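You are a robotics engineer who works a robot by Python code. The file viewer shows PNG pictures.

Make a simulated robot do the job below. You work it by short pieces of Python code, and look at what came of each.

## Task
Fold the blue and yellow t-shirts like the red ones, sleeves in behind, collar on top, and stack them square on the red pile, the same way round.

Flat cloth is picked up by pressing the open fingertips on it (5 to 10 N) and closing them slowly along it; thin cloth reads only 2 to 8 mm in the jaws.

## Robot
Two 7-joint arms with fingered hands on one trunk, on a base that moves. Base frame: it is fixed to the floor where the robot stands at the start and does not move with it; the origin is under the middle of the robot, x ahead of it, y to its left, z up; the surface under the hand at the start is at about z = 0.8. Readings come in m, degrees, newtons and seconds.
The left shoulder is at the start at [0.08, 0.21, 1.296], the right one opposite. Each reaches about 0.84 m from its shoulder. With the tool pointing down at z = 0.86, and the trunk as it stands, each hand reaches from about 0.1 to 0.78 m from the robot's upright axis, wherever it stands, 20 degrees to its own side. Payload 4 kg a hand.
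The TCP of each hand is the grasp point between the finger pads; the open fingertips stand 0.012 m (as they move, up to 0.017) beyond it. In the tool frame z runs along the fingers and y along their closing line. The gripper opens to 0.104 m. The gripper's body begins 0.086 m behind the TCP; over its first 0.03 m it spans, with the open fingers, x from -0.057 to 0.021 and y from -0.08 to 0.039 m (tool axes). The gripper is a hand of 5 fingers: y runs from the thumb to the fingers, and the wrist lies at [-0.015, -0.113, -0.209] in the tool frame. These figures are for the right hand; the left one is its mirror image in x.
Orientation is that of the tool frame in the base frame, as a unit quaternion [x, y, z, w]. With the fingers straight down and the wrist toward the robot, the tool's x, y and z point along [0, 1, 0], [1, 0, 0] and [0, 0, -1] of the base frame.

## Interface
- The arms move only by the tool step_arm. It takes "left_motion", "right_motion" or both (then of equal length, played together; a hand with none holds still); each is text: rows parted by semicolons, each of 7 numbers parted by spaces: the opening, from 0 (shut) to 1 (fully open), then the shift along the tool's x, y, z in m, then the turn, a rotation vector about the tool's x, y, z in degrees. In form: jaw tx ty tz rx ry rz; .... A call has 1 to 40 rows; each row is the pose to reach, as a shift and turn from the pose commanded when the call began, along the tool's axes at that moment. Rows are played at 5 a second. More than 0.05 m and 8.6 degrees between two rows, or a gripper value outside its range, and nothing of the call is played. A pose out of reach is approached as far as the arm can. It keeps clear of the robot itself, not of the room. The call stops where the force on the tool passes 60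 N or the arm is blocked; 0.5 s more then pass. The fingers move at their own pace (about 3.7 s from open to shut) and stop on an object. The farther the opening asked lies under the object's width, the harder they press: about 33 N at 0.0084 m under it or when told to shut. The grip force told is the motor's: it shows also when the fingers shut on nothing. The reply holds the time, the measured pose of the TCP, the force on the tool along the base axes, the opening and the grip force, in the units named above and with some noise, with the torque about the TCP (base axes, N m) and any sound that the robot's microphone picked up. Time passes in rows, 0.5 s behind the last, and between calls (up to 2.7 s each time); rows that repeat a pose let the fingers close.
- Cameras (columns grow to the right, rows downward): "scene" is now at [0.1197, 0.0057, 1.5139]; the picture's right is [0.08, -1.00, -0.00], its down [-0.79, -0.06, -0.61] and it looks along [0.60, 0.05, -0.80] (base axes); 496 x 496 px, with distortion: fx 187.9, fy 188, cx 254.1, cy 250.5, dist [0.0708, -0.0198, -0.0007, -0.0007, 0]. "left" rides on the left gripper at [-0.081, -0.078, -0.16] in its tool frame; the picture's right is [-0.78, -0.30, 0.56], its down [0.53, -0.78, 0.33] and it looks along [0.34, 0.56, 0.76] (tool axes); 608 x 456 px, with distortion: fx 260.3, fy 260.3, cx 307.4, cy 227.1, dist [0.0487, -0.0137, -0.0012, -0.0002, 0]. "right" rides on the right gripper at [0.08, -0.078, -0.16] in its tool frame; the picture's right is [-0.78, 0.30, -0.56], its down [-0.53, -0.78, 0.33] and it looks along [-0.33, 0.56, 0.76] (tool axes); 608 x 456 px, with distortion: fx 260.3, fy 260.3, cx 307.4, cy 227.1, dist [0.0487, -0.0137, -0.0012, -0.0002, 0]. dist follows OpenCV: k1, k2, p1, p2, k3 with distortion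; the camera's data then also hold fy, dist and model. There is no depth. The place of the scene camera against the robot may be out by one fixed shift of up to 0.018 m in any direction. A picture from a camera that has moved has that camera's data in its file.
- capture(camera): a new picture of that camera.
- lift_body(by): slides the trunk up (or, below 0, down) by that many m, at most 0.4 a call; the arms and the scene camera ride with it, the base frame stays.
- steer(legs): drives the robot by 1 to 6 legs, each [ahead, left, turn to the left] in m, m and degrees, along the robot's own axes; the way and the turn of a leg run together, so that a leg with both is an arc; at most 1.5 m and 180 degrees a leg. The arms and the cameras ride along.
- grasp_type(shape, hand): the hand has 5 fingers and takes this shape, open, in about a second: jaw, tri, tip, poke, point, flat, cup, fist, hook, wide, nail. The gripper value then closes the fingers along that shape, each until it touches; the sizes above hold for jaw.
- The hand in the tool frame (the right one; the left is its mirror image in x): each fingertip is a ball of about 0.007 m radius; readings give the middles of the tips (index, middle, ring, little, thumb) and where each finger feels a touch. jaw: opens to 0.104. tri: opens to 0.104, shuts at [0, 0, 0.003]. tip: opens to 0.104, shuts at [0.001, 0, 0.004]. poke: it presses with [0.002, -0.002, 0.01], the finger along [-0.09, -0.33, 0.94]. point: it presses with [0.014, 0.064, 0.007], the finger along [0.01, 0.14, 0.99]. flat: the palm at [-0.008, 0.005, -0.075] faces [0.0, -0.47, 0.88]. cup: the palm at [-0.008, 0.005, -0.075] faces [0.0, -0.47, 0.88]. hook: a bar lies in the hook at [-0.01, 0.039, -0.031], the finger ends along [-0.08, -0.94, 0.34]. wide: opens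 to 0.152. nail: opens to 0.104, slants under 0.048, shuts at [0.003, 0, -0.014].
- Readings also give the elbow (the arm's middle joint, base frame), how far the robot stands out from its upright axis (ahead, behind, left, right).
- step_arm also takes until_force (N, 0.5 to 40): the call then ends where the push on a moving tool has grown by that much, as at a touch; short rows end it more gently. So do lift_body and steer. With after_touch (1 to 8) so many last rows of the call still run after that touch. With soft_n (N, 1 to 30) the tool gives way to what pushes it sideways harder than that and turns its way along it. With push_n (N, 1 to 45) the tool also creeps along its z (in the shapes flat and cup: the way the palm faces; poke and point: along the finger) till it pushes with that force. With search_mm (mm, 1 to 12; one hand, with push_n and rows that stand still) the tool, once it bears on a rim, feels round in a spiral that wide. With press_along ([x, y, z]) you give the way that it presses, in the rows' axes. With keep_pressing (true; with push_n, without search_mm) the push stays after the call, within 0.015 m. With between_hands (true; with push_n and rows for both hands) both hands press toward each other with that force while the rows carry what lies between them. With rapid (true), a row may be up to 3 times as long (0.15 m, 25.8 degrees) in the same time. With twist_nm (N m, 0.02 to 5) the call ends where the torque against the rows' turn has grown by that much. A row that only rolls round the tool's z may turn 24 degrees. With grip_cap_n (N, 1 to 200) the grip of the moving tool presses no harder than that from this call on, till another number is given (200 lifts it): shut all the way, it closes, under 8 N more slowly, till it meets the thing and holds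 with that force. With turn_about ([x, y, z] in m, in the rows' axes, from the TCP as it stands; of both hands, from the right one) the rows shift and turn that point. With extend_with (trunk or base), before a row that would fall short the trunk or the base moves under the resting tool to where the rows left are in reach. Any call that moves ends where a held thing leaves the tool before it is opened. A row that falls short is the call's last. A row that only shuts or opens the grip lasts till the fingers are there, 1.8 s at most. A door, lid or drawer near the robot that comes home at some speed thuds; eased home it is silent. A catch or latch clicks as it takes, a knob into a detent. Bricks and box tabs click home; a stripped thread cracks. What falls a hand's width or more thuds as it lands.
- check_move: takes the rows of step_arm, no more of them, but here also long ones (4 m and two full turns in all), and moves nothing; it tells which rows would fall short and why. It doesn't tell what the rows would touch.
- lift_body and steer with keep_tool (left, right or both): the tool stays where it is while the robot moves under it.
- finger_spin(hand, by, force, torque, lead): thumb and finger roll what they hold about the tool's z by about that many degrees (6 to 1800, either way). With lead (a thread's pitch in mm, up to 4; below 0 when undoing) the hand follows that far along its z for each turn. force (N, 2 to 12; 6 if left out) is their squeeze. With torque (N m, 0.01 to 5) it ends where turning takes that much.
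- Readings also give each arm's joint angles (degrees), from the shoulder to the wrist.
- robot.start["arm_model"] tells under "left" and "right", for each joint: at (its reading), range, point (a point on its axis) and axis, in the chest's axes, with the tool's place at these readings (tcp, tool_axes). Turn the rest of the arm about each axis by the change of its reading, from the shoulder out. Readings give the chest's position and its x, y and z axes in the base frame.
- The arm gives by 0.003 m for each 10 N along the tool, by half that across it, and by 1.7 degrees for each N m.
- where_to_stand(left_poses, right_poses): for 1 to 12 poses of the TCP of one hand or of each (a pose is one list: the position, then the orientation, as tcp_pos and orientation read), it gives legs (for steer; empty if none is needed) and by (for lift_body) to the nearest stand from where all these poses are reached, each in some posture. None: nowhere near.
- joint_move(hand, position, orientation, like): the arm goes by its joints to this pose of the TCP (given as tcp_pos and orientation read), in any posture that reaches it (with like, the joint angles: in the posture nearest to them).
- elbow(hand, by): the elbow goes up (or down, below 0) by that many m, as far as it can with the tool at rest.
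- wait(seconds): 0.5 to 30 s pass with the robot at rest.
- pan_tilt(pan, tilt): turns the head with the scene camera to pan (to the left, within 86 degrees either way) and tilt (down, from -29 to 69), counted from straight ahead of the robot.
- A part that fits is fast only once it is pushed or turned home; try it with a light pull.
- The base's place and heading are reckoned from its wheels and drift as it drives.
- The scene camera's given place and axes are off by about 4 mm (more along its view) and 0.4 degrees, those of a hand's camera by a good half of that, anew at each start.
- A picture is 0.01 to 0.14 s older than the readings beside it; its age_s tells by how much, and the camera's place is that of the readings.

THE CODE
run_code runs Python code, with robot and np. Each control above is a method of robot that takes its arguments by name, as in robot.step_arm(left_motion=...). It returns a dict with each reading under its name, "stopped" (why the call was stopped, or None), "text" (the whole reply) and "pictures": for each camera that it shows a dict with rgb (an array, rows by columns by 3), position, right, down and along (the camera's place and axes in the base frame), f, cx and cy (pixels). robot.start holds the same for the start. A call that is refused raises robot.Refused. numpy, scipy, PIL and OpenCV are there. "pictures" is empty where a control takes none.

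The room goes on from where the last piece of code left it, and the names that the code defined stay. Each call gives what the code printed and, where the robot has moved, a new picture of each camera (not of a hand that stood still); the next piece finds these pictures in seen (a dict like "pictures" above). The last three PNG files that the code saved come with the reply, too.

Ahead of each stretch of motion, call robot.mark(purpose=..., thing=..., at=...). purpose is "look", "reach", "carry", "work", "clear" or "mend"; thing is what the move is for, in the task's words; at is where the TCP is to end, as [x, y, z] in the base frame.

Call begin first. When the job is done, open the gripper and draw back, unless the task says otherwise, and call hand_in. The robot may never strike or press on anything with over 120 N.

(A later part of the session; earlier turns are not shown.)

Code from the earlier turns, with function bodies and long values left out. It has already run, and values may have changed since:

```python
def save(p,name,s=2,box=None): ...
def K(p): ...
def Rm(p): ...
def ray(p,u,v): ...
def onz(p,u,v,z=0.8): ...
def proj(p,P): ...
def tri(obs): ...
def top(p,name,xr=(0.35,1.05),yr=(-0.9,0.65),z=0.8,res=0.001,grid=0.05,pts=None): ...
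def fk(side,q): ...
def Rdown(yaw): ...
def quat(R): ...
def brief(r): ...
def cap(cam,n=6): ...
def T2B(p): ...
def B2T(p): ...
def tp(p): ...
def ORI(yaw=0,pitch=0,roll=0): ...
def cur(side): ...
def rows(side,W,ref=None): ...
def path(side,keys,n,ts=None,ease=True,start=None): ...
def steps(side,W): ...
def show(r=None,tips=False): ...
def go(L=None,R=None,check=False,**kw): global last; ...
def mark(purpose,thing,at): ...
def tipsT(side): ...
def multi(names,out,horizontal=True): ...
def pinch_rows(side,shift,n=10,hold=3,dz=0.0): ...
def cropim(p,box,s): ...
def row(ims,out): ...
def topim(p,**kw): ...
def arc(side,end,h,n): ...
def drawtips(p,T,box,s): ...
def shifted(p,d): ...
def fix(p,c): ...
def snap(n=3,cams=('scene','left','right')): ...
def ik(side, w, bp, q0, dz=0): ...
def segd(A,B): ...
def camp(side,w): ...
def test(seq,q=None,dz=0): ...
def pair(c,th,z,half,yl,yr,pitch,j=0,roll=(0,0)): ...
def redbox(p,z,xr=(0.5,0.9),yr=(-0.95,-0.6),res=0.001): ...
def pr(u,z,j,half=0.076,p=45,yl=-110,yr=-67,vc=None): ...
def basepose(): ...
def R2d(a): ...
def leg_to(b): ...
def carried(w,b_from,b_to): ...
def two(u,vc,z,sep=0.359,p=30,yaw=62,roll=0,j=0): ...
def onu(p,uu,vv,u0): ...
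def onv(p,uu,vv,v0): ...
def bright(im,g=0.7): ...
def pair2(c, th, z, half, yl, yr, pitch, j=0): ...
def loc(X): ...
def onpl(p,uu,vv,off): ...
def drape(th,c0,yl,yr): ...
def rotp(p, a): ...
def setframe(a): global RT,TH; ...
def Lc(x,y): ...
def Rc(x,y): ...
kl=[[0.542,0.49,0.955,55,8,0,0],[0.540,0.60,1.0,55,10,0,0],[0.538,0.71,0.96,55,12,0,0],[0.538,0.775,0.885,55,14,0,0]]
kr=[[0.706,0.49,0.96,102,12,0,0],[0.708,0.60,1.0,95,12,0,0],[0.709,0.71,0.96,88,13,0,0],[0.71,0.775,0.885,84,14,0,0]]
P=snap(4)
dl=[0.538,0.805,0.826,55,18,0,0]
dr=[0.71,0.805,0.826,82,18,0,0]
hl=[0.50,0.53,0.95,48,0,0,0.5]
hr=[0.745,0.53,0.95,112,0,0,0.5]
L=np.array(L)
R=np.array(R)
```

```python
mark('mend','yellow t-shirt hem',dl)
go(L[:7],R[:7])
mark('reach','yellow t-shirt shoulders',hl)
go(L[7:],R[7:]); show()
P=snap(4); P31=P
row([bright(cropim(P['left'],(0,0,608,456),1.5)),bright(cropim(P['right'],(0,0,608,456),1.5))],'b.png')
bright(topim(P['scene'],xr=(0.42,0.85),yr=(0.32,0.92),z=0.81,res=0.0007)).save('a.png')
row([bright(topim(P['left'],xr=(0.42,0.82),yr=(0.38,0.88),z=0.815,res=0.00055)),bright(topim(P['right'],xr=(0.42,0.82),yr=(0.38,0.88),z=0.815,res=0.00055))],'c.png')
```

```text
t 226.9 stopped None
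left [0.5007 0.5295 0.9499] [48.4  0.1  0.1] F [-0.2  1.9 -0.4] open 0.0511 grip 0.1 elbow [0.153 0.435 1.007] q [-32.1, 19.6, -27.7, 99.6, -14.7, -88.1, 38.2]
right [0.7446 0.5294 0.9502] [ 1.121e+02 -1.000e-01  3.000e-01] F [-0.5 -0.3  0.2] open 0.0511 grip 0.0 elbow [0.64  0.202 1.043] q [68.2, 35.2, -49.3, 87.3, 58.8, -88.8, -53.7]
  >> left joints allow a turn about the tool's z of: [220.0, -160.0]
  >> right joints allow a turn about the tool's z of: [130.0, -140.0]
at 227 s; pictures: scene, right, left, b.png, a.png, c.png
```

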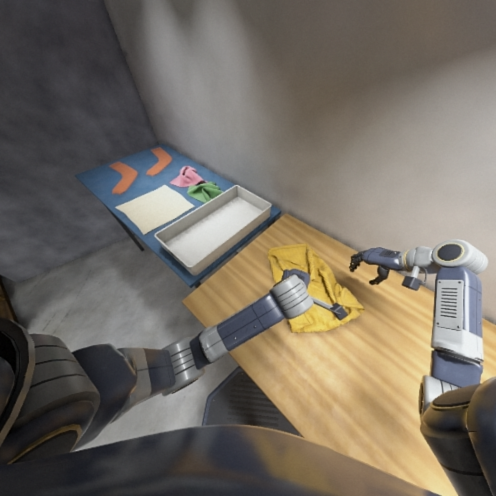

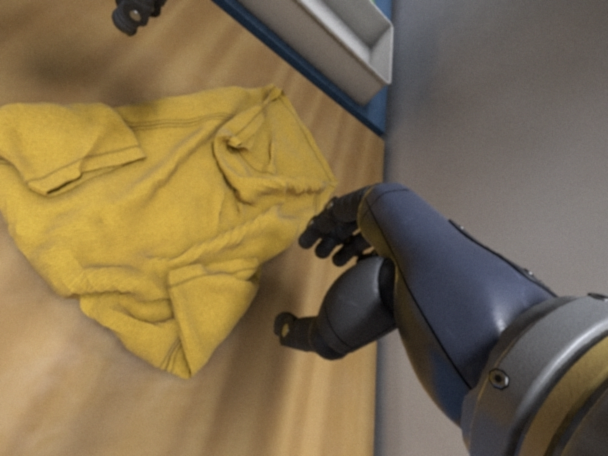

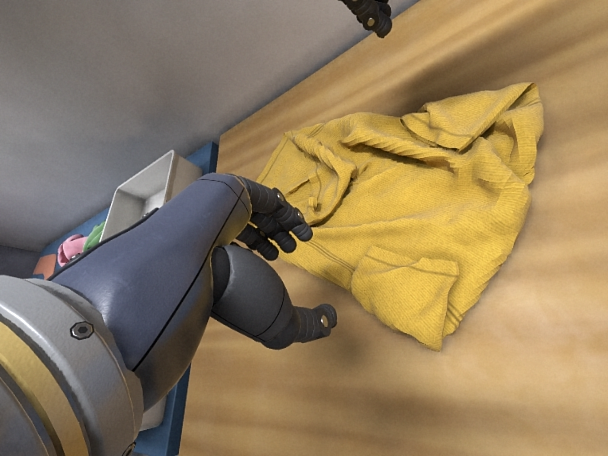

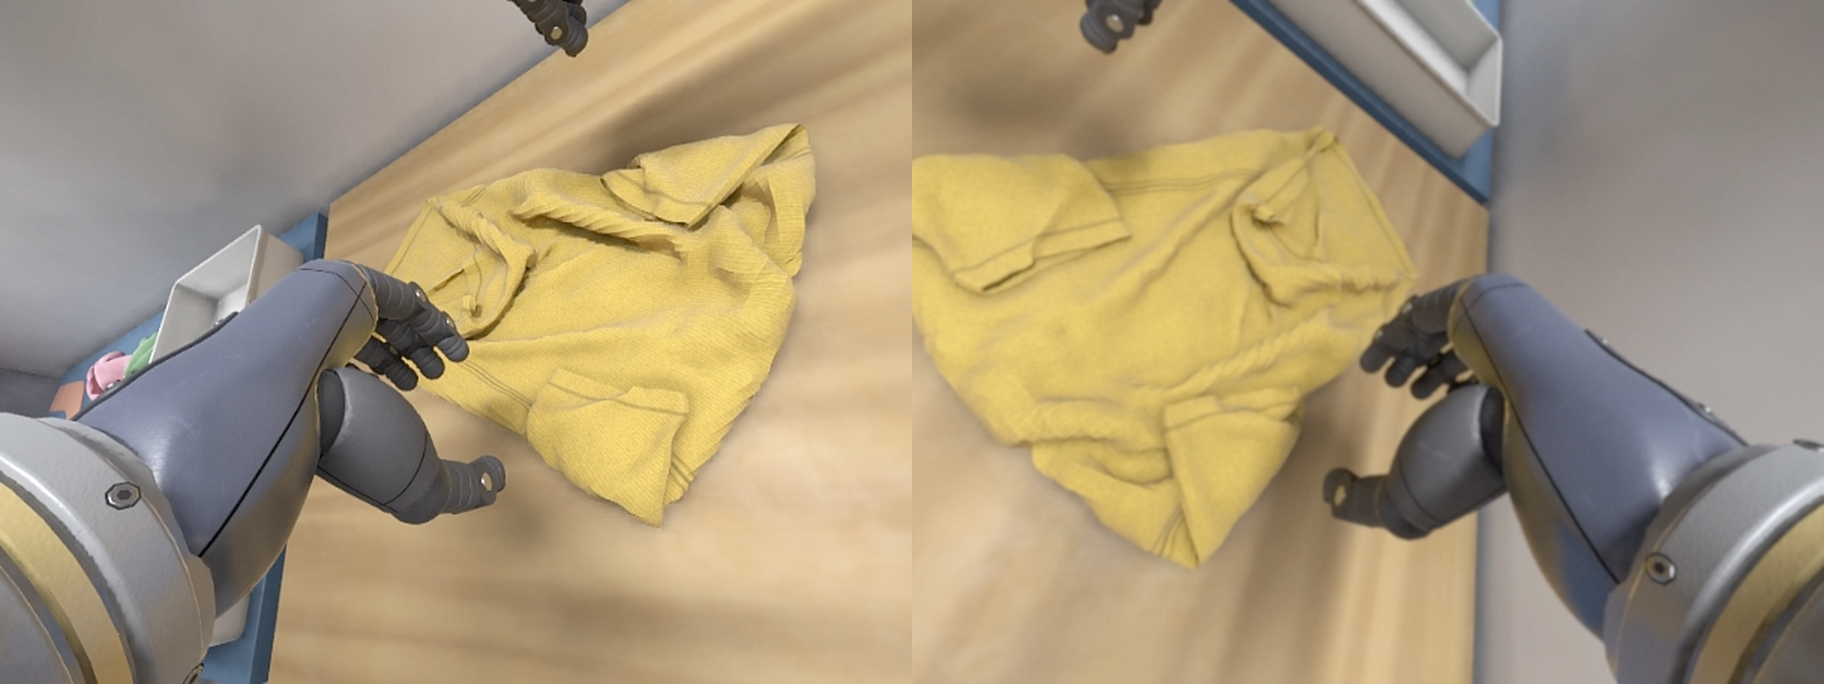

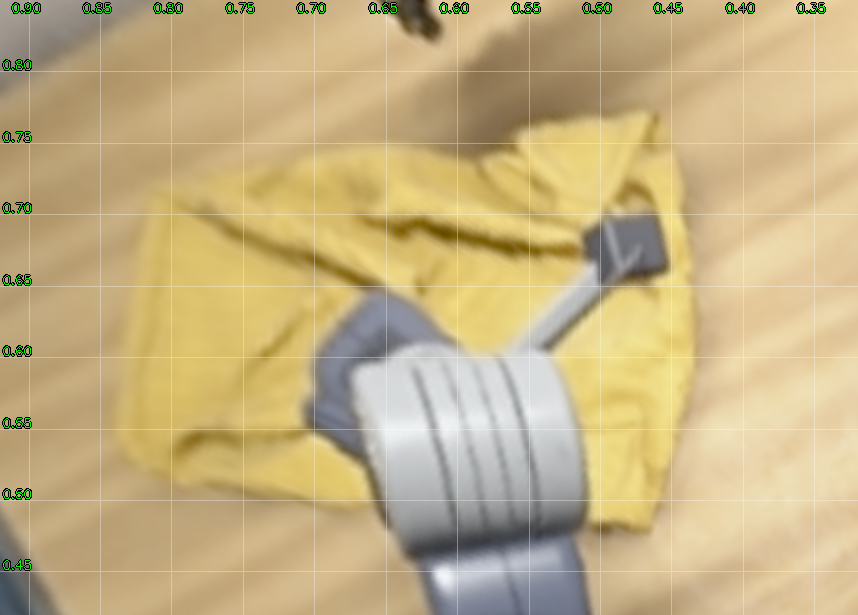

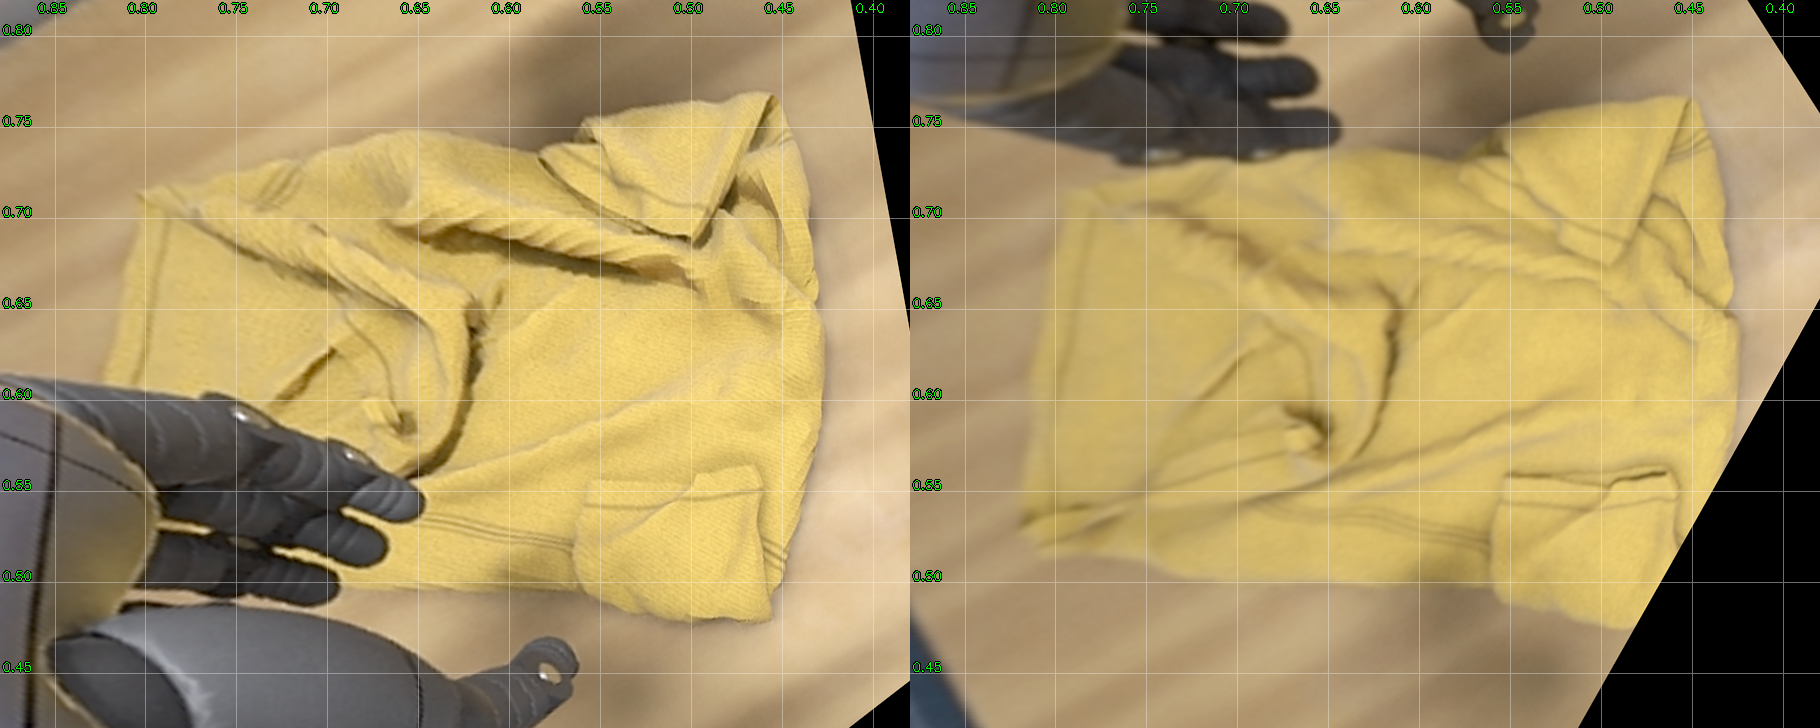

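```python
row([bright(cropim(P['left'],(340,230,500,360),5.5),0.6),bright(cropim(P['right'],(0,90,160,220),5.5),0.6)],'a.png')
row([bright(cropim(P['left'],(390,70,550,200),5.5),0.6),bright(cropim(P['right'],(110,245,270,385),5.5),0.6)],'b.png')
```

```text
at 227 s; pictures: a.png, b.png
```

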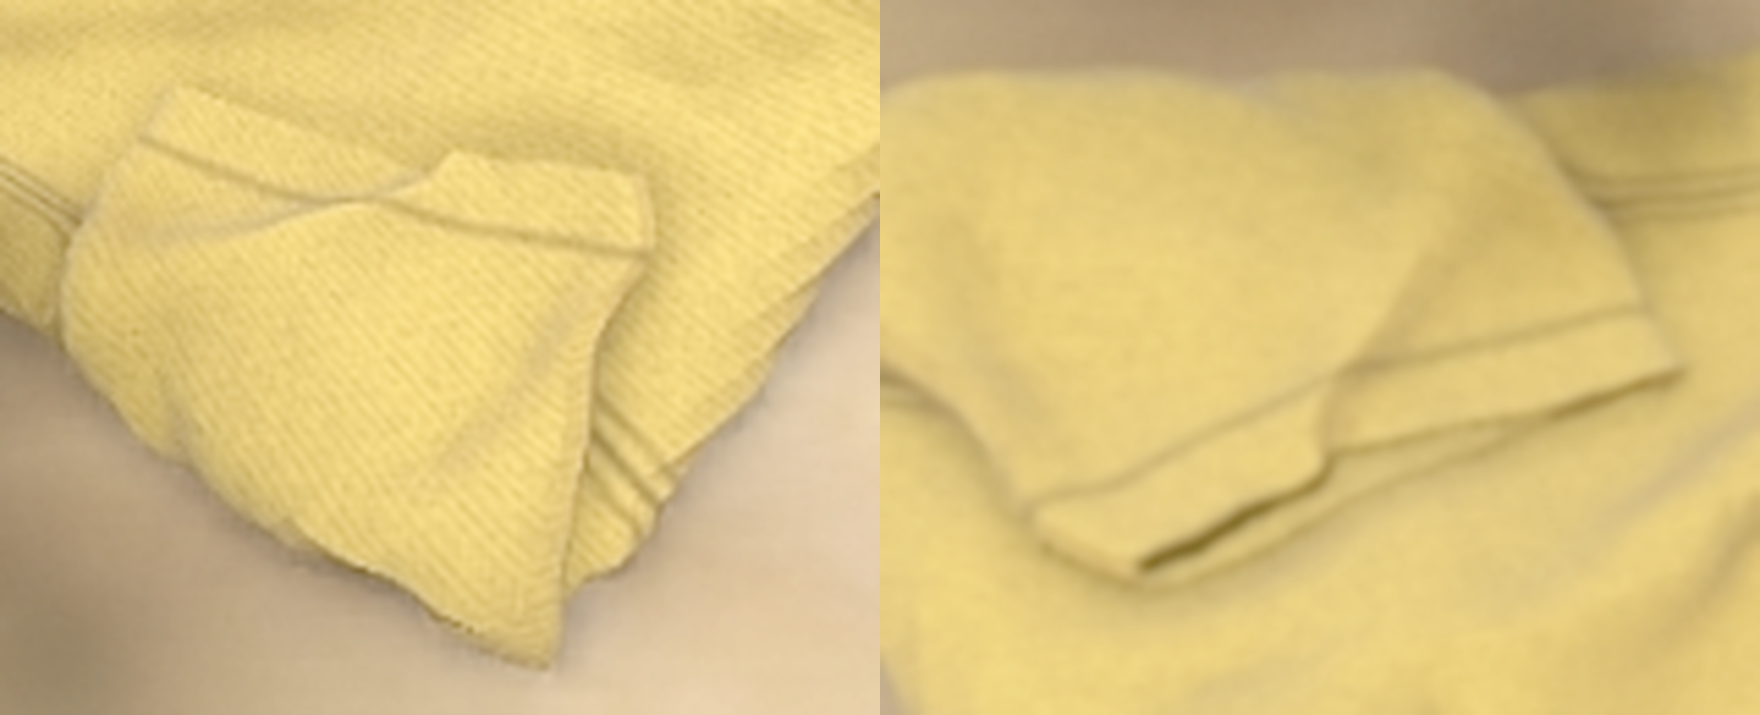

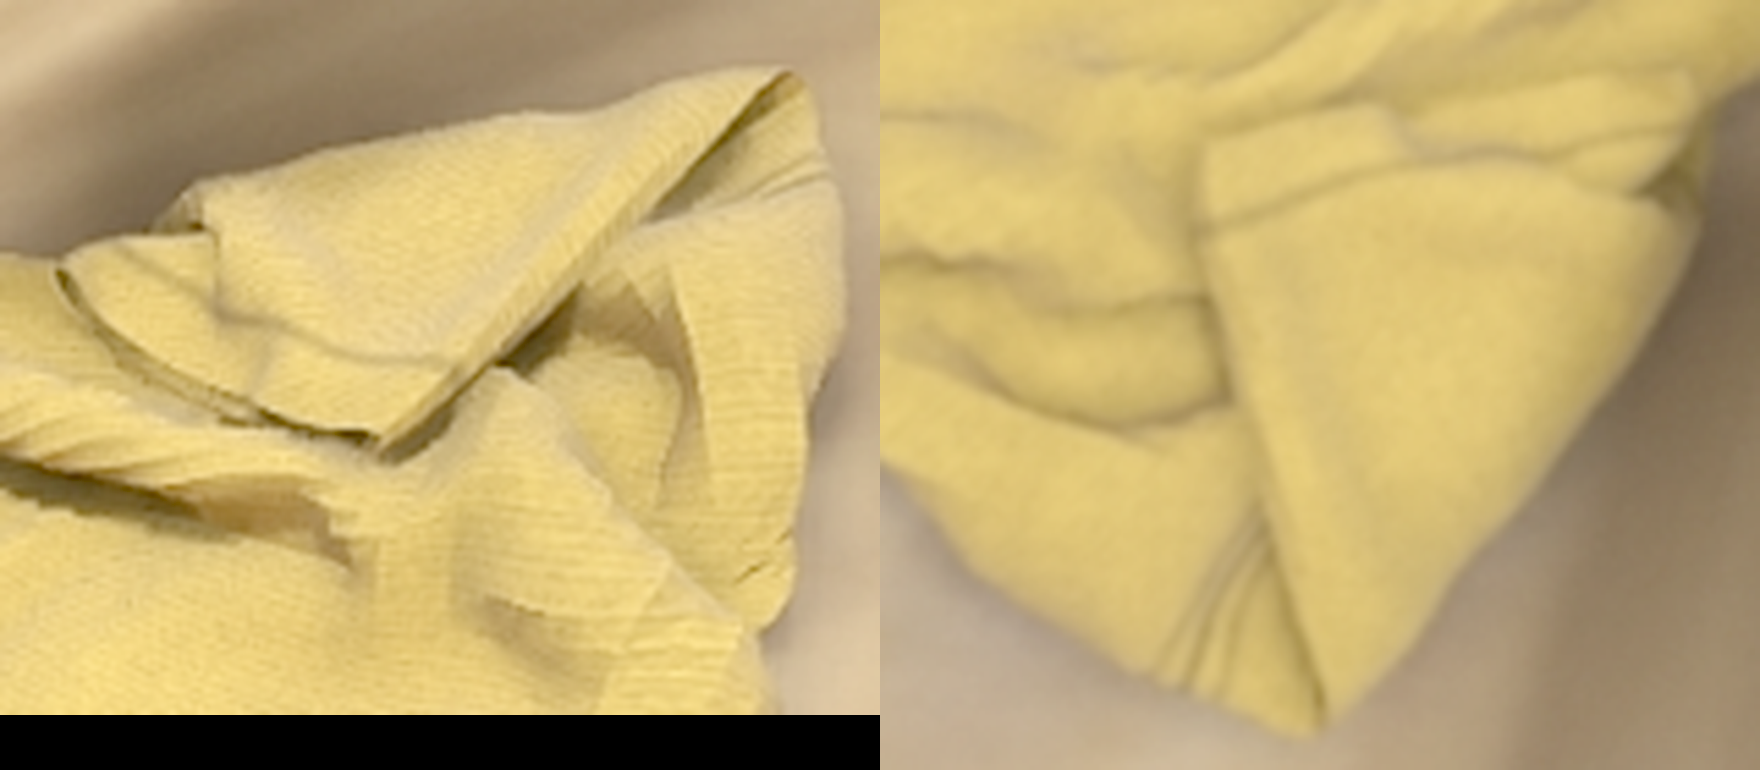

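```python
l=P['left'];r_=P['right']
def C(p,x0,y0,s,ox=0): return lambda x,y:(p,x0+(x-ox)/s-0.5,y0+y/s-0.5)
La=C(l,340,230,5.5);Ra=C(r_,0,90,5.5,880);Lb=C(l,390,70,5.5);Rb=C(r_,110,245,5.5,880)
for n,o in [('n cuff top',[La(635,178),Ra(1140,570)]),('n cuff pleat',[La(452,152),Ra(1325,468)]),('n cuff low',[La(180,88),Ra(1682,370)]),
 ('n stitch top',[La(648,252),Ra(1028,505)]),('n stitch pleat',[La(375,200),Ra(1345,365)]),('n stitch low',[La(140,137),Ra(1640,308)]),('n seam',[La(78,220),Ra(1598,195)]),('n armhole',[La(595,420),Ra(925,395)]),
 ('f cuff top',[Lb(378,438),Rb(1205,145)]),('f stitch top',[Lb(455,360),Rb(1200,228)]),('f pleat',[Lb(248,400),Rb(1375,102)]),('f cuff low',[Lb(58,268),Rb(1685,68)]),('f corner',[Lb(790,70),Rb(1315,735)]),
 ('f armhole',[Lb(828,165),Rb(1185,690)]),('f ridge',[Lb(500,368),Rb(1235,410)])]:
    X,e=tri(o); print(n,X.round(4),e)
```

```text
n cuff top [0.5629 0.4645 0.8212] [array([1.3, 0.3]), array([ 1.5, -0.7])]
n cuff pleat [0.5578 0.4932 0.8231] [array([1.6, 0.4]), array([ 1.7, -0.9])]
n cuff low [0.5564 0.5553 0.8113] [array([0.6, 0.2]), array([ 0.5, -0.3])]
n stitch top [0.5503 0.4588 0.8255] [array([0.9, 0.3]), array([ 1.1, -0.5])]
n stitch pleat [0.5442 0.5039 0.826 ] [array([0.1, 0. ]), array([ 0.1, -0. ])]
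n stitch low [0.5429 0.5573 0.8138] [array([1.6, 0.5]), array([ 1.6, -1.1])]
n seam [0.5207 0.5638 0.8164] [array([0.9, 0.3]), array([ 0.9, -0.6])]
n armhole [0.5212 0.4605 0.8103] [array([1.1, 0.4]), array([ 1.4, -0.5])]
f cuff top [0.6759 0.4922 0.8363] [array([2. , 0.2]), array([ 1.7, -1.4])]
f stitch top [0.6871 0.4821 0.8442] [array([2.4, 0.1]), array([ 2. , -1.7])]
f pleat [0.6867 0.5195 0.8318] [array([1.9, 0.2]), array([ 1.6, -1.4])]
f cuff low [0.7194 0.5717 0.833 ] [array([1.3, 0.2]), array([ 1., -1.])]
f corner [0.7649 0.4518 0.8187] [array([ 3.4, -0.5]), array([ 2.4, -2.8])]
f armhole [0.7446 0.4426 0.8174] [array([ 2.4, -0.3]), array([ 1.8, -1.9])]
f ridge [0.7152 0.4802 0.8008] [array([ 7.3, -0.3]), array([ 5.4, -5.6])]
at 227 s; pictures: none, as the robot has not moved
```

```python
gl=[0.546,0.473,0.8235,52,0,0,0.45]; gr=[0.697,0.496,0.8385,108,0,0,0.45]
L=list(path('left',[[0.54,0.478,0.865,52,0,0,0.45],gl],8)); R=list(path('right',[[0.703,0.498,0.875,108,0,0,0.45],gr],8))
for i in range(1,9):
    L.append(np.r_[gl[:6],0.45*(1-i/8)]); R.append(np.r_[gr[:6],0.45*(1-i/8)])
L+=[L[-1]]*2; R+=[R[-1]]*2
for i in range(1,5):
    L.append(np.r_[gl[:6],0]+np.array([-0.006*i,0,0.013*i,0,0,0,0])); R.append(np.r_[gr[:6],0]+np.array([0.006*i,-0.002*i,0.012*i,0,0,0,0]))
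L=np.array(L);R=np.array(R)
go(L,R,check=True)
```

```text
left max step [0.023 0.907]
right max step [0.02  1.016]
every row is in reach
left fingertips at the last pose, as now bent (base frame): [[0.704, 0.22, 0.872], [0.696, 0.235, 0.872], [0.689, 0.25, 0.876], [0.684, 0.265, 0.888], [0.642, 0.196, 0.873]]
right fingertips at the last pose, as now bent (base frame): [[0.858, 0.173, 0.882], [0.875, 0.172, 0.882], [0.892, 0.17, 0.885], [0.907, 0.171, 0.898], [0.856, 0.108, 0.883]]
at 227 s; pictures: scene
```

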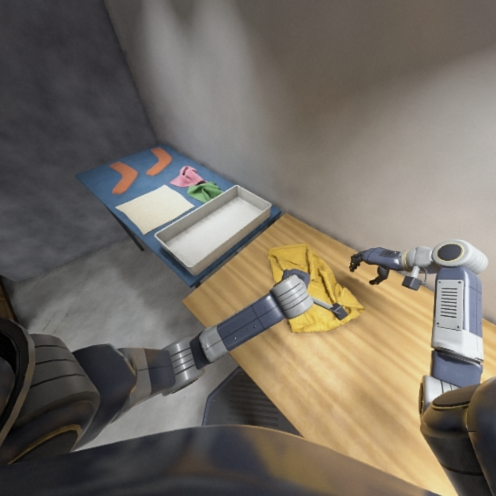

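```python
mark('reach','yellow t-shirt cuffs',gl)
go(L,R,grip_cap_n=16); show()
P=snap(4); P32=P
row([bright(cropim(P['left'],(200,40,600,400),2.2)),bright(cropim(P['right'],(0,40,400,400),2.2))],'b.png')
```

```text
t 233.1 stopped None
left [0.5219 0.4723 0.8758] [51.5 -0.1 -0.2] F [-0.4  1.6 -2.2] open 0.0044 grip 15.4 elbow [0.149 0.42  1.004] q [-40.7, 17.1, -31.1, 87.5, -21.5, -80.7, 55.8]
right [0.7216 0.4884 0.8851] [ 1.079e+02  2.000e-01 -1.000e-01] F [-2.3  0.  -2.2] open 0.0044 grip 16.5 elbow [0.56  0.185 1.008] q [80.0, 19.2, -52.8, 91.8, 49.0, -86.2, -62.6]
  >> left joints allow a turn about the tool's z of: [220.0, -130.0]
  >> right joints allow a turn about the tool's z of: [140.0, -150.0]
at 233 s; pictures: scene, right, left, b.png
```

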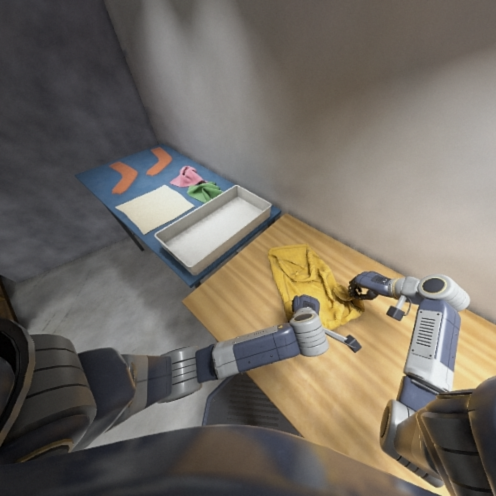

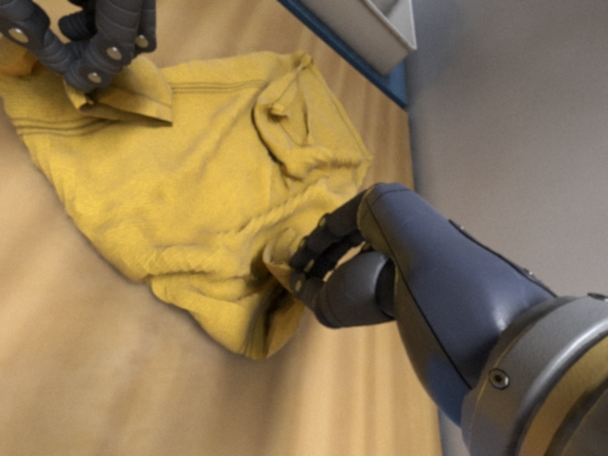

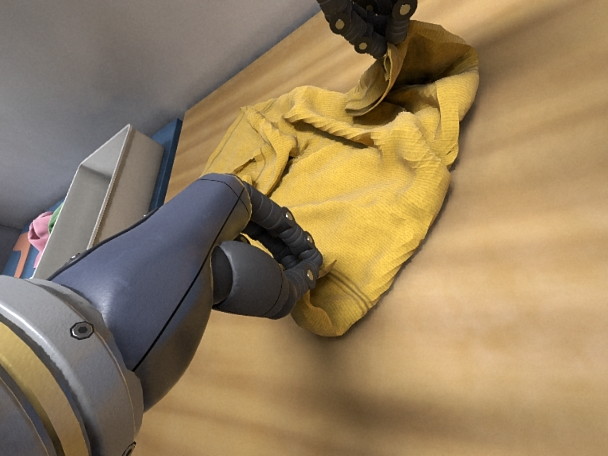

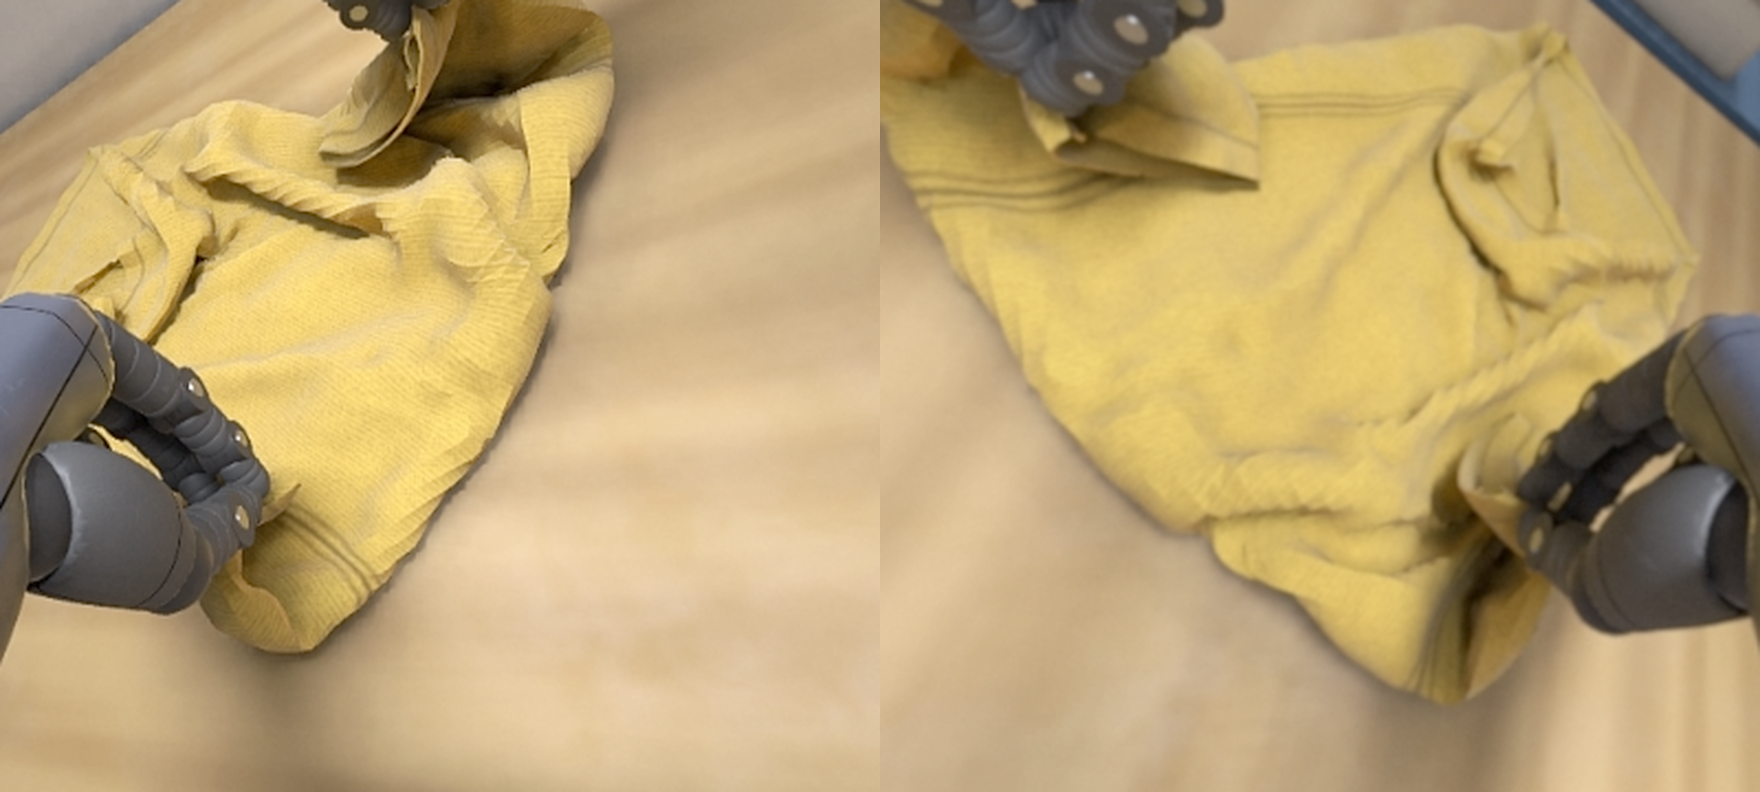

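```python
setframe(5.2); show(); bp=basepose(); print(bp)
B0=np.array([0.335,0.0,0.0])
def PP(c,th,z,half,toe,pitch,j=0): return pair(c,th+90,z,half,-toe-90,toe-90,pitch,j)
c1=bp[:2]+R2d(bp[2])@np.array([0.47,0])
print(c1)
k1=PP((0.78,0.13),55,0.97,0.16,30,10); k2=PP((0.74,0.24),45,1.13,0.20,30,35); k3=PP(c1,bp[2],1.32,0.215,30,60)
seq=[('k1',bp,*k1),('k2',bp,*k2),('k3',bp,*k3),('turned',B0,*PP((0.805,0),0,1.32,0.215,30,60)),('far',B0,*PP((0.96,0),0,1.29,0.23,30,65)),
 ('mid',B0,*PP((0.75,0),0,1.02,0.23,35,35)),('end',B0,*PP((0.52,0),0,0.825,0.23,45,0)),
 ('Lflap0',B0,[0.52,0.23,0.825,-45,0,0,0],[0.93,0.16,0.812,45,15,0,0]),('Lflap1',B0,[0.52,0.08,0.95,-50,0,0,0],[0.93,0.08,0.89,45,15,0,0]),('Lflap2',B0,[0.52,-0.07,0.83,-55,0,0,0],[0.93,0.0,0.83,45,15,0,0])]
test(seq)
```

```text
t 233.1 stopped None
left [0.6881 0.148  0.8758] [21.5 -0.1 -0.2] F [ 0.4  1.6 -2.2] open 0.0044 grip 15.4 elbow [0.34  0.289 1.004] q [-40.7, 17.1, -31.1, 87.5, -21.5, -80.7, 55.8]
right [0.8691 0.0622 0.8851] [77.9  0.2 -0.1] F [-2.   1.2 -2.2] open 0.0044 grip 16.5 elbow [ 0.578 -0.12   1.008] q [80.0, 19.2, -52.8, 91.8, 49.0, -86.2, -62.6]
  >> left joints allow a turn about the tool's z of: [220.0, -130.0]
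  >> right joints allow a turn about the tool's z of: [140.0, -150.0]
[ 0.33508841  0.0674075  37.6       ]
[0.70746454 0.35417572]
k1         left  err 0.000 reach 0.297 [-46.   6. -18. 113. -33. -86.  44.] elbow [0.28 0.29 1.  ]
k1         right err 0.000 reach 0.415 [ 82.  37. -53.  85.  75. -90. -66.] elbow [ 0.64 -0.18  1.05]
           arms 0.262 cams 0.285
k2         left  err 0.000 reach 0.144 [-24.  -7.  11. 145.  11. -66.  -6.] elbow [0.22 0.27 1.  ]
k2         right err 0.000 reach 0.325 [ 76.  30. -34. 107.  84. -87. -45.] elbow [ 0.63 -0.14  1.03]
           arms 0.417 cams 0.416
k3         left  err 0.000 reach 0.235 [ 34.  34.   2. 126.  69. -76. -19.] elbow [0.32 0.43 1.04]
k3         right err 0.000 reach 0.236 [ 58.  37. -25. 126.  75. -63. -14.] elbow [ 0.68 -0.11  1.05]
           arms 0.420 cams 0.468
turned     left  err 0.000 reach 0.235 [ 46.  35. -12. 126.  71. -70. -16.] elbow [0.52 0.33 1.04]
turned     right err 0.000 reach 0.236 [ 57.  37. -23. 126.  74. -64. -14.] elbow [ 0.5  -0.35  1.04]
           arms 0.420 cams 0.468
far        left  err 0.000 reach 0.377 [ 33.  40. -13.  95.  76. -50. -42.] elbow [0.56 0.31 1.05]
far        right err 0.000 reach 0.378 [ 40.  42. -23.  95.  80. -45. -41.] elbow [ 0.55 -0.34  1.06]
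           arms 0.420 cams 0.499
mid        left  err 0.000 reach 0.283 [ 27.  -5.  15. 116.  69. -84. -65.] elbow [0.38 0.19 1.  ]
mid        right err 0.000 reach 0.285 [ 35.  -5.   7. 116.  69. -85. -66.] elbow [ 0.38 -0.18  1.  ]
           arms 0.367 cams 0.507
end        left  err 0.000 reach 0.286 [ 22. -41.  22. 116.  52. -78. -95.] elbow [0.23 0.13 1.08]
end        right err 0.000 reach 0.287 [ 22. -40.  22. 115.  52. -79. -96.] elbow [ 0.23 -0.12  1.08]
           arms 0.248 cams 0.456
Lflap0     left  err 0.000 reach 0.286 [ 22. -41.  22. 116.  52. -78. -95.] elbow [0.23 0.13 1.08]
Lflap0     right err 0.000 reach 0.568 [-36.  42.  17.  31.  23. -25. -43.] elbow [ 0.56 -0.1   1.06]
           arms 0.361 cams 0.397
Lflap1     left  err 0.000 reach 0.147 [-25. -51.  -6. 144.  11. -59. -25.] elbow [0.2  0.32 1.12]
Lflap1     right err 0.000 reach 0.497 [-32.  32.  18.  61.  21. -48. -40.] elbow [ 0.54 -0.13  1.03]
           arms 0.333 cams 0.394
Lflap2     left  err 0.000 reach 0.317 [-26. -24. -33. 109. -14. -51.   2.] elbow [0.3  0.28 1.03]
Lflap2     right err 0.000 reach 0.509 [-23.  27.  21.  57.  34. -47. -59.] elbow [ 0.53 -0.15  1.02]
           arms 0.196 cams 0.384
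at 233 s; pictures: none, as the robot has not moved
```

```python
print([ (j['range']) for j in robot.start['arm_model']['left']['joints']] if 'joints' in robot.start['arm_model']['left'] else robot.start['arm_model']['left'])
def plan(ab,bb,h,dz=0):
    bp=np.array([ab,bb,h])
    seq=[('start',bp,[-0.225,0.44,1.29,45,60,0,0],[0.225,0.44,1.29,90,65,0,0]),
     ('mid',bp,[-0.23,0.22,1.03,35,25,0,0],[0.23,0.22,1.03,95,30,0,0]),
     ('end',bp,[-0.235,0.02,0.825,10,0,0,0],[0.235,0.02,0.825,95,5,0,0]),
     ('far0',bp,[0.15,0.43,0.812,0,15,0,0],[0.235,0.02,0.825,95,5,0,0]),
     ('far1',bp,[0.085,0.43,0.89,0,10,0,0],[0.085,0.03,0.95,90,5,0,0]),
     ('far2',bp,[0.02,0.43,0.83,0,10,0,0],[-0.065,0.04,0.83,85,0,0,0]),
     ('near0',bp,[-0.15,0.43,0.812,0,0,0,0],[-0.235,0.05,0.812,85,0,0,0]),
     ('near1',bp,[-0.085,0.43,0.89,0,0,0,0],[-0.085,0.05,0.95,85,0,0,0]),
     ('near2',bp,[-0.02,0.43,0.83,0,0,0,0],[0.065,0.05,0.84,85,0,0,0]),
     ('hem0',bp,[-0.07,0.43,0.812,35,0,0,0],[0.07,0.43,0.812,95,0,0,0]),
     ('hem1',bp,[-0.07,0.22,1.02,25,0,0,0],[0.07,0.22,1.02,100,0,0,0]),
     ('hem2',bp,[-0.07,0.02,0.84,20,0,0,0],[0.07,0.02,0.84,100,0,0,0]),
     ('sand',bp,[-0.065,0.215,0.812,57,-4,0,0],[0.065,0.215,0.812,108,-4,0,0])]
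    test(seq,dz=dz)
plan(-0.46,-0.02,38)
```

```text
{'at': [-55.06, 59.57, 63.22, 116.81, -43.38, -97.42, -37.81], 'range': [[-107.0, 107.0], [-66.0, 124.0], [-147.0, 147.0], [2.0, 147.0], [-164.0, 164.0], [-115.0, 115.0], [-172.0, 172.0]], 'point': [[0.0766, 0.211, 0.0701], [0.0768, 0.211, 0.0001], [0.1214, 0.1473, -0.0453], [0.2081, -0.0077, -0.1591], [0.2439, 0.0604, -0.0983], [0.3552, 0.1846, 0.0192], [0.3975, 0.1846, -0.0366]], 'axis': [[-0.0025, 0.0007, 1.0], [-0.8197, -0.5727, -0.0016], [-0.4951, 0.7072, 0.5048], [-0.1123, -0.6282, 0.7699], [-0.5457, -0.6086, -0.5761], [0.4888, -0.7896, 0.3711], [-0.6045, 0.0002, 0.7966]], 'slides': [False, False, False, False, False, False, False], 'tcp': [0.4694, 0.1695, -0.1896], 'tool_axes': [[-0.0005, 1.0, -0.0006], [1.0, 0.0005, 0.0033], [0.0033, -0.0006, -1.0]]}
start      left  err 0.000 reach 0.149 [  3.  18.  -6. 144. -11. -66.   5.] elbow [-0.47  0.25  1.  ]
start      right err 0.007 reach 0.599 [  4.  87.  12.   2.  93. -57. -99.] elbow [-0.02  0.04  1.26]
           arms 0.420 cams 0.439
mid        left  err 0.000 reach 0.195 [-17. -24. -40. 135. -59. -68.  43.] elbow [-0.66  0.16  1.03]
mid        right err 0.000 reach 0.569 [ 27.  61. -19.  30.  83. -76. -84.] elbow [-0.02 -0.09  1.14]
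           arms 0.313 cams 0.460
end        left  err 0.000 reach 0.364 [-10. -13. -62.  98. -39. -66.  49.] elbow [-0.6   0.18  1.01]
end        right err 0.000 reach 0.595 [  38.   59.  -32.    9.   74.  -73. -106.] elbow [-0.02 -0.15  1.13]
           arms 0.304 cams 0.461
far0       left  err 0.043 reach 0.599 [-13.  60.  13.   2.  48. -20. -75.] elbow [-0.3   0.3   1.13]
far0       right err 0.000 reach 0.595 [  38.   59.  -34.    9.   76.  -73. -106.] elbow [-0.02 -0.15  1.13]
           arms 0.411 cams 0.448
far1       left  err 0.000 reach 0.569 [-11.  52.   6.  30.  27. -44. -45.] elbow [-0.32  0.3   1.1 ]
far1       right err 0.000 reach 0.397 [ 76.  37. -64.  90.  70. -82. -57.] elbow [-0.14 -0.26  1.05]
           arms 0.415 cams 0.417
far2       left  err 0.000 reach 0.546 [ -9.  38.   7.  42.  31. -44. -52.] elbow [-0.38  0.28  1.05]
far2       right err 0.000 reach 0.335 [ 49. -14. -22. 105.  31. -83. -77.] elbow [-0.35 -0.12  1.01]
           arms 0.390 cams 0.386
near0      left  err 0.000 reach 0.454 [ -1.  16.   8.  74.  26. -65. -52.] elbow [-0.47  0.23  1.  ]
near0      right err 0.000 reach 0.286 [  5. -44.  -9. 116.  27. -49. -61.] elbow [-0.45 -0.26  1.09]
           arms 0.384 cams 0.381
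near1      left  err 0.000 reach 0.455 [ -1.  27.   1.  74.  22. -72. -39.] elbow [-0.43  0.27  1.02]
near1      right err 0.000 reach 0.242 [-57. -19.  64. 125.  44. -87. -39.] elbow [-0.27 -0.24  1.02]
           arms 0.420 cams 0.375
near2      left  err 0.000 reach 0.530 [ -5.  37.  -0.  49.  23. -55. -40.] elbow [-0.39  0.28  1.04]
near2      right err 0.000 reach 0.424 [-99. -37.  92.  83.  66. -60. -53.] elbow [-0.15 -0.27  1.06]
           arms 0.420 cams 0.378
hem0       left  err 0.000 reach 0.483 [-14.  22.   4.  66.  -7. -51.   9.] elbow [-0.44  0.23  1.01]
hem0       right err 0.214 reach 0.420 [-107.   -3.   90.   84.   34.  -34.  -54.] elbow [-0.27 -0.16  1.  ]
           arms 0.296 cams 0.089
hem1       left  err 0.000 reach 0.353 [-48.  29.  10. 101. -19. -94.  17.] elbow [-0.4   0.17  1.02]
hem1       right err 0.099 reach 0.348 [-107.  -61.   90.  102.   85.  -52.  -40.] elbow [-0.06 -0.3   1.15]
           arms 0.309 cams 0.112
hem2       left  err 0.000 reach 0.468 [-61.  23. -11.  70. -26. -72.  58.] elbow [-0.43  0.16  1.01]
hem2       right err 0.000 reach 0.448 [-101.  -43.   94.   76.   79.  -68.  -72.] elbow [-0.13 -0.28  1.08]
           arms 0.245 cams 0.121
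sand       left  err 0.000 reach 0.479 [-51.  23.   8.  67. -33. -75.  67.] elbow [-0.43  0.17  1.01]
sand       right err 0.097 reach 0.422 [-107.  -28.   90.   83.   59.  -54.  -66.] elbow [-0.16 -0.23  1.03]
           arms 0.197 cams 0.045
at 233 s; pictures: none, as the robot has not moved
```

```python
B0=np.array([0.31,0.0,0.0])
seq=[('turned',B0,*PP((0.78,0),0,1.32,0.215,30,60)),('far',B0,*PP((0.95,0),0,1.29,0.23,30,65)),
 ('mid',B0,*PP((0.73,0),0,1.03,0.23,40,45)),('end',B0,*PP((0.51,0),0,0.83,0.235,50,25)),
 ('Lflap0',B0,[0.51,0.235,0.83,-50,25,0,0],[0.92,0.15,0.812,45,15,0,0]),('Lflap1',B0,[0.52,0.085,0.95,-60,40,0,0],[0.92,0.085,0.89,45,15,0,0]),('Lflap2',B0,[0.53,-0.065,0.835,-60,30,0,0],[0.92,0.02,0.83,45,15,0,0]),
 ('Rflap0',B0,[0.92,-0.15,0.812,-45,15,0,0],[0.53,-0.23,0.812,50,5,0,0]),('Rflap1',B0,[0.92,-0.085,0.89,-45,15,0,0],[0.53,-0.085,0.95,60,40,0,0]),('Rflap2',B0,[0.92,-0.02,0.83,-45,15,0,0],[0.53,0.065,0.84,60,30,0,0]),
 ('hem0',B0,*PP((0.92,0),0,0.812,0.07,30,5)),('hem1',B0,*PP((0.72,0),0,1.02,0.07,40,25)),('hem2',B0,*PP((0.51,0),0,0.85,0.07,50,20)),('sand',B0,*PP((0.71,0),0,0.812,0.065,27,-4))]
test(seq)
```

```text
turned     left  err 0.000 reach 0.235 [ 38.  34.  -3. 126.  70. -74. -18.] elbow [0.51 0.31 1.04]
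turned     right err 0.000 reach 0.236 [ 59.  37. -26. 126.  75. -62. -14.] elbow [ 0.47 -0.36  1.05]
           arms 0.420 cams 0.468
far        left  err 0.000 reach 0.391 [ 26.  41.  -5.  91.  74. -53. -45.] elbow [0.56 0.29 1.06]
far        right err 0.000 reach 0.392 [ 41.  44. -26.  91.  83. -43. -42.] elbow [ 0.53 -0.34  1.07]
           arms 0.420 cams 0.499
mid        left  err 0.000 reach 0.317 [ 23.  -3.  22. 109.  82. -87. -74.] elbow [0.36 0.19 1.  ]
mid        right err 0.000 reach 0.318 [ 41.  -3.   4. 108.  81. -88. -74.] elbow [ 0.37 -0.18  1.  ]
           arms 0.375 cams 0.553
end        left  err 0.000 reach 0.371 [  -0.  -39.   41.   96.   89.  -83. -112.] elbow [0.19 0.2  1.07]
end        right err 0.000 reach 0.372 [  -0.  -39.   41.   96.   89.  -84. -113.] elbow [ 0.19 -0.2   1.07]
           arms 0.396 cams 0.578
Lflap0     left  err 0.000 reach 0.371 [  -2.  -40.   41.   96.   90.  -82. -112.] elbow [0.19 0.2  1.08]
Lflap0     right err 0.000 reach 0.574 [-35.  45.  23.  27.  24. -25. -51.] elbow [ 0.55 -0.09  1.07]
           arms 0.383 cams 0.453
Lflap1     left  err 0.000 reach 0.270 [  12.  -49.   16.  119.   91.  -83. -107.] elbow [0.16 0.16 1.11]
Lflap1     right err 0.000 reach 0.511 [-34.  36.  24.  56.  19. -47. -44.] elbow [ 0.52 -0.11  1.04]
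           arms 0.386 cams 0.431
Lflap2     left  err 0.000 reach 0.352 [ -15.  -37.  -17.  101.   78.  -25. -100.] elbow [0.2  0.27 1.07]
Lflap2     right err 0.000 reach 0.525 [-27.  32.  26.  51.  30. -45. -61.] elbow [ 0.52 -0.14  1.03]
           arms 0.275 cams 0.397
Rflap0     left  err 0.000 reach 0.575 [-26.  44.  -9.  26.  38. -22. -38.] elbow [0.57 0.13 1.07]
Rflap0     right err 0.000 reach 0.321 [  1. -37.  30. 108.  61. -73. -93.] elbow [ 0.2  -0.19  1.07]
           arms 0.401 cams 0.391
Rflap1     left  err 0.000 reach 0.512 [-17.  35.  -8.  56.  29. -43. -31.] elbow [0.54 0.17 1.04]
Rflap1     right err 0.000 reach 0.272 [  10.  -47.   17.  118.   91.  -82. -105.] elbow [ 0.17 -0.16  1.1 ]
           arms 0.409 cams 0.420
Rflap2     left  err 0.000 reach 0.525 [-11.  31.  -6.  51.  41. -40. -50.] elbow [0.53 0.19 1.03]
Rflap2     right err 0.000 reach 0.347 [-16. -37. -16. 102.  77. -24. -98.] elbow [ 0.2  -0.27  1.07]
           arms 0.324 cams 0.395
hem0       left  err 0.000 reach 0.513 [ -7.  29.  -3.  55.  21. -45. -30.] elbow [0.52 0.2  1.02]
hem0       right err 0.000 reach 0.513 [ -7.  28.  -3.  55.  21. -45. -30.] elbow [ 0.52 -0.2   1.02]
           arms 0.297 cams 0.092
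hem1       left  err 0.000 reach 0.234 [ -6.  -8.   4. 127.  36. -67. -36.] elbow [0.33 0.22 1.  ]
hem1       right err 0.000 reach 0.234 [ -6.  -9.   4. 127.  37. -67. -36.] elbow [ 0.33 -0.21  1.  ]
           arms 0.409 cams 0.194
hem2       left  err 0.000 reach 0.289 [   7.  -55.    1.  115.   71.  -49. -102.] elbow [0.14 0.18 1.14]
hem2       right err 0.000 reach 0.289 [   9.  -54.    1.  115.   71.  -51. -103.] elbow [ 0.14 -0.17  1.14]
           arms 0.347 cams 0.233
sand       left  err 0.000 reach 0.368 [ -0.  -5. -18.  97.   4. -59. -10.] elbow [0.34 0.22 1.  ]
sand       right err 0.000 reach 0.368 [  1.  -6. -20.  97.   4. -59. -11.] elbow [ 0.34 -0.21  1.  ]
           arms 0.246 cams 0.047
at 233 s; pictures: none, as the robot has not moved
```

```python
k1=PP((0.785,0.125),58,0.96,0.165,30,8); k2=PP((0.79,0.20),47,1.13,0.205,30,38); k3=PP((0.785,0.28),37.6,1.33,0.22,30,62)
L=path('left',[k1[0],k2[0],k3[0]],20,ts=[0.22,0.6,1]); R=path('right',[k1[1],k2[1],k3[1]],20,ts=[0.22,0.6,1])
go(L,R,check=True); print(np.round(k3,3))
```

```text
left max step [0.037 6.214]
right max step [0.031 6.245]
every row is in reach
left fingertips at the last pose, as now bent (base frame): [[0.613, 0.507, 1.336], [0.608, 0.523, 1.336], [0.602, 0.539, 1.335], [0.587, 0.551, 1.342], [0.605, 0.51, 1.332]]
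right fingertips at the last pose, as now bent (base frame): [[0.901, 0.199, 1.338], [0.916, 0.19, 1.335], [0.932, 0.183, 1.334], [0.943, 0.169, 1.341], [0.903, 0.189, 1.329]]
[[ 0.651  0.454  1.33   7.6   62.     0.     0.   ]
 [ 0.919  0.106  1.33  67.6   62.     0.     0.   ]]
at 233 s; pictures: scene
```

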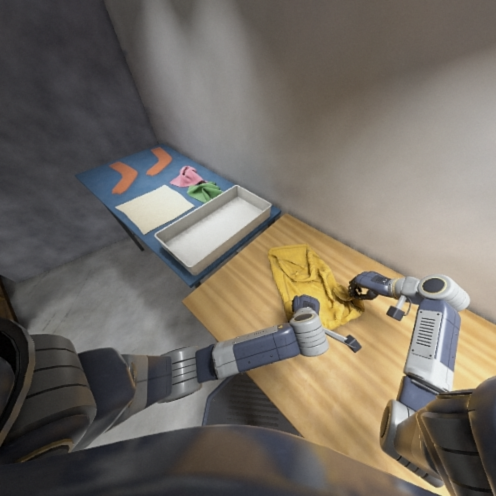

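```python
mark('mend','yellow t-shirt',k3[0])
go(L,R); show()
P=snap(3); P33=P
bright(cropim(P['scene'],(100,60,460,440),2.6)).save('a.png')
```

```text
t 237.5 stopped None
left [0.6491 0.4537 1.3314] [ 8.2 62.  -0.2] F [ 1.7  2.1 -5.7] open 0.0044 grip 15.8 elbow [0.377 0.386 1.035] q [6.3, 33.8, 3.4, 131.6, 41.2, -70.9, -11.2]
right [0.9183 0.1068 1.3304] [67.8 62.1 -0.1] F [-5.6 -1.5 -2.6] open 0.0041 grip 15.9 elbow [ 0.692 -0.151  1.068] q [66.7, 44.4, -20.4, 107.0, 95.1, -65.8, -31.4]
  >> left joints allow a turn about the tool's z of: [220.0, -160.0]
  >> right joints allow a turn about the tool's z of: [170.0, -160.0]
at 238 s; pictures: scene, right, left, a.png
```

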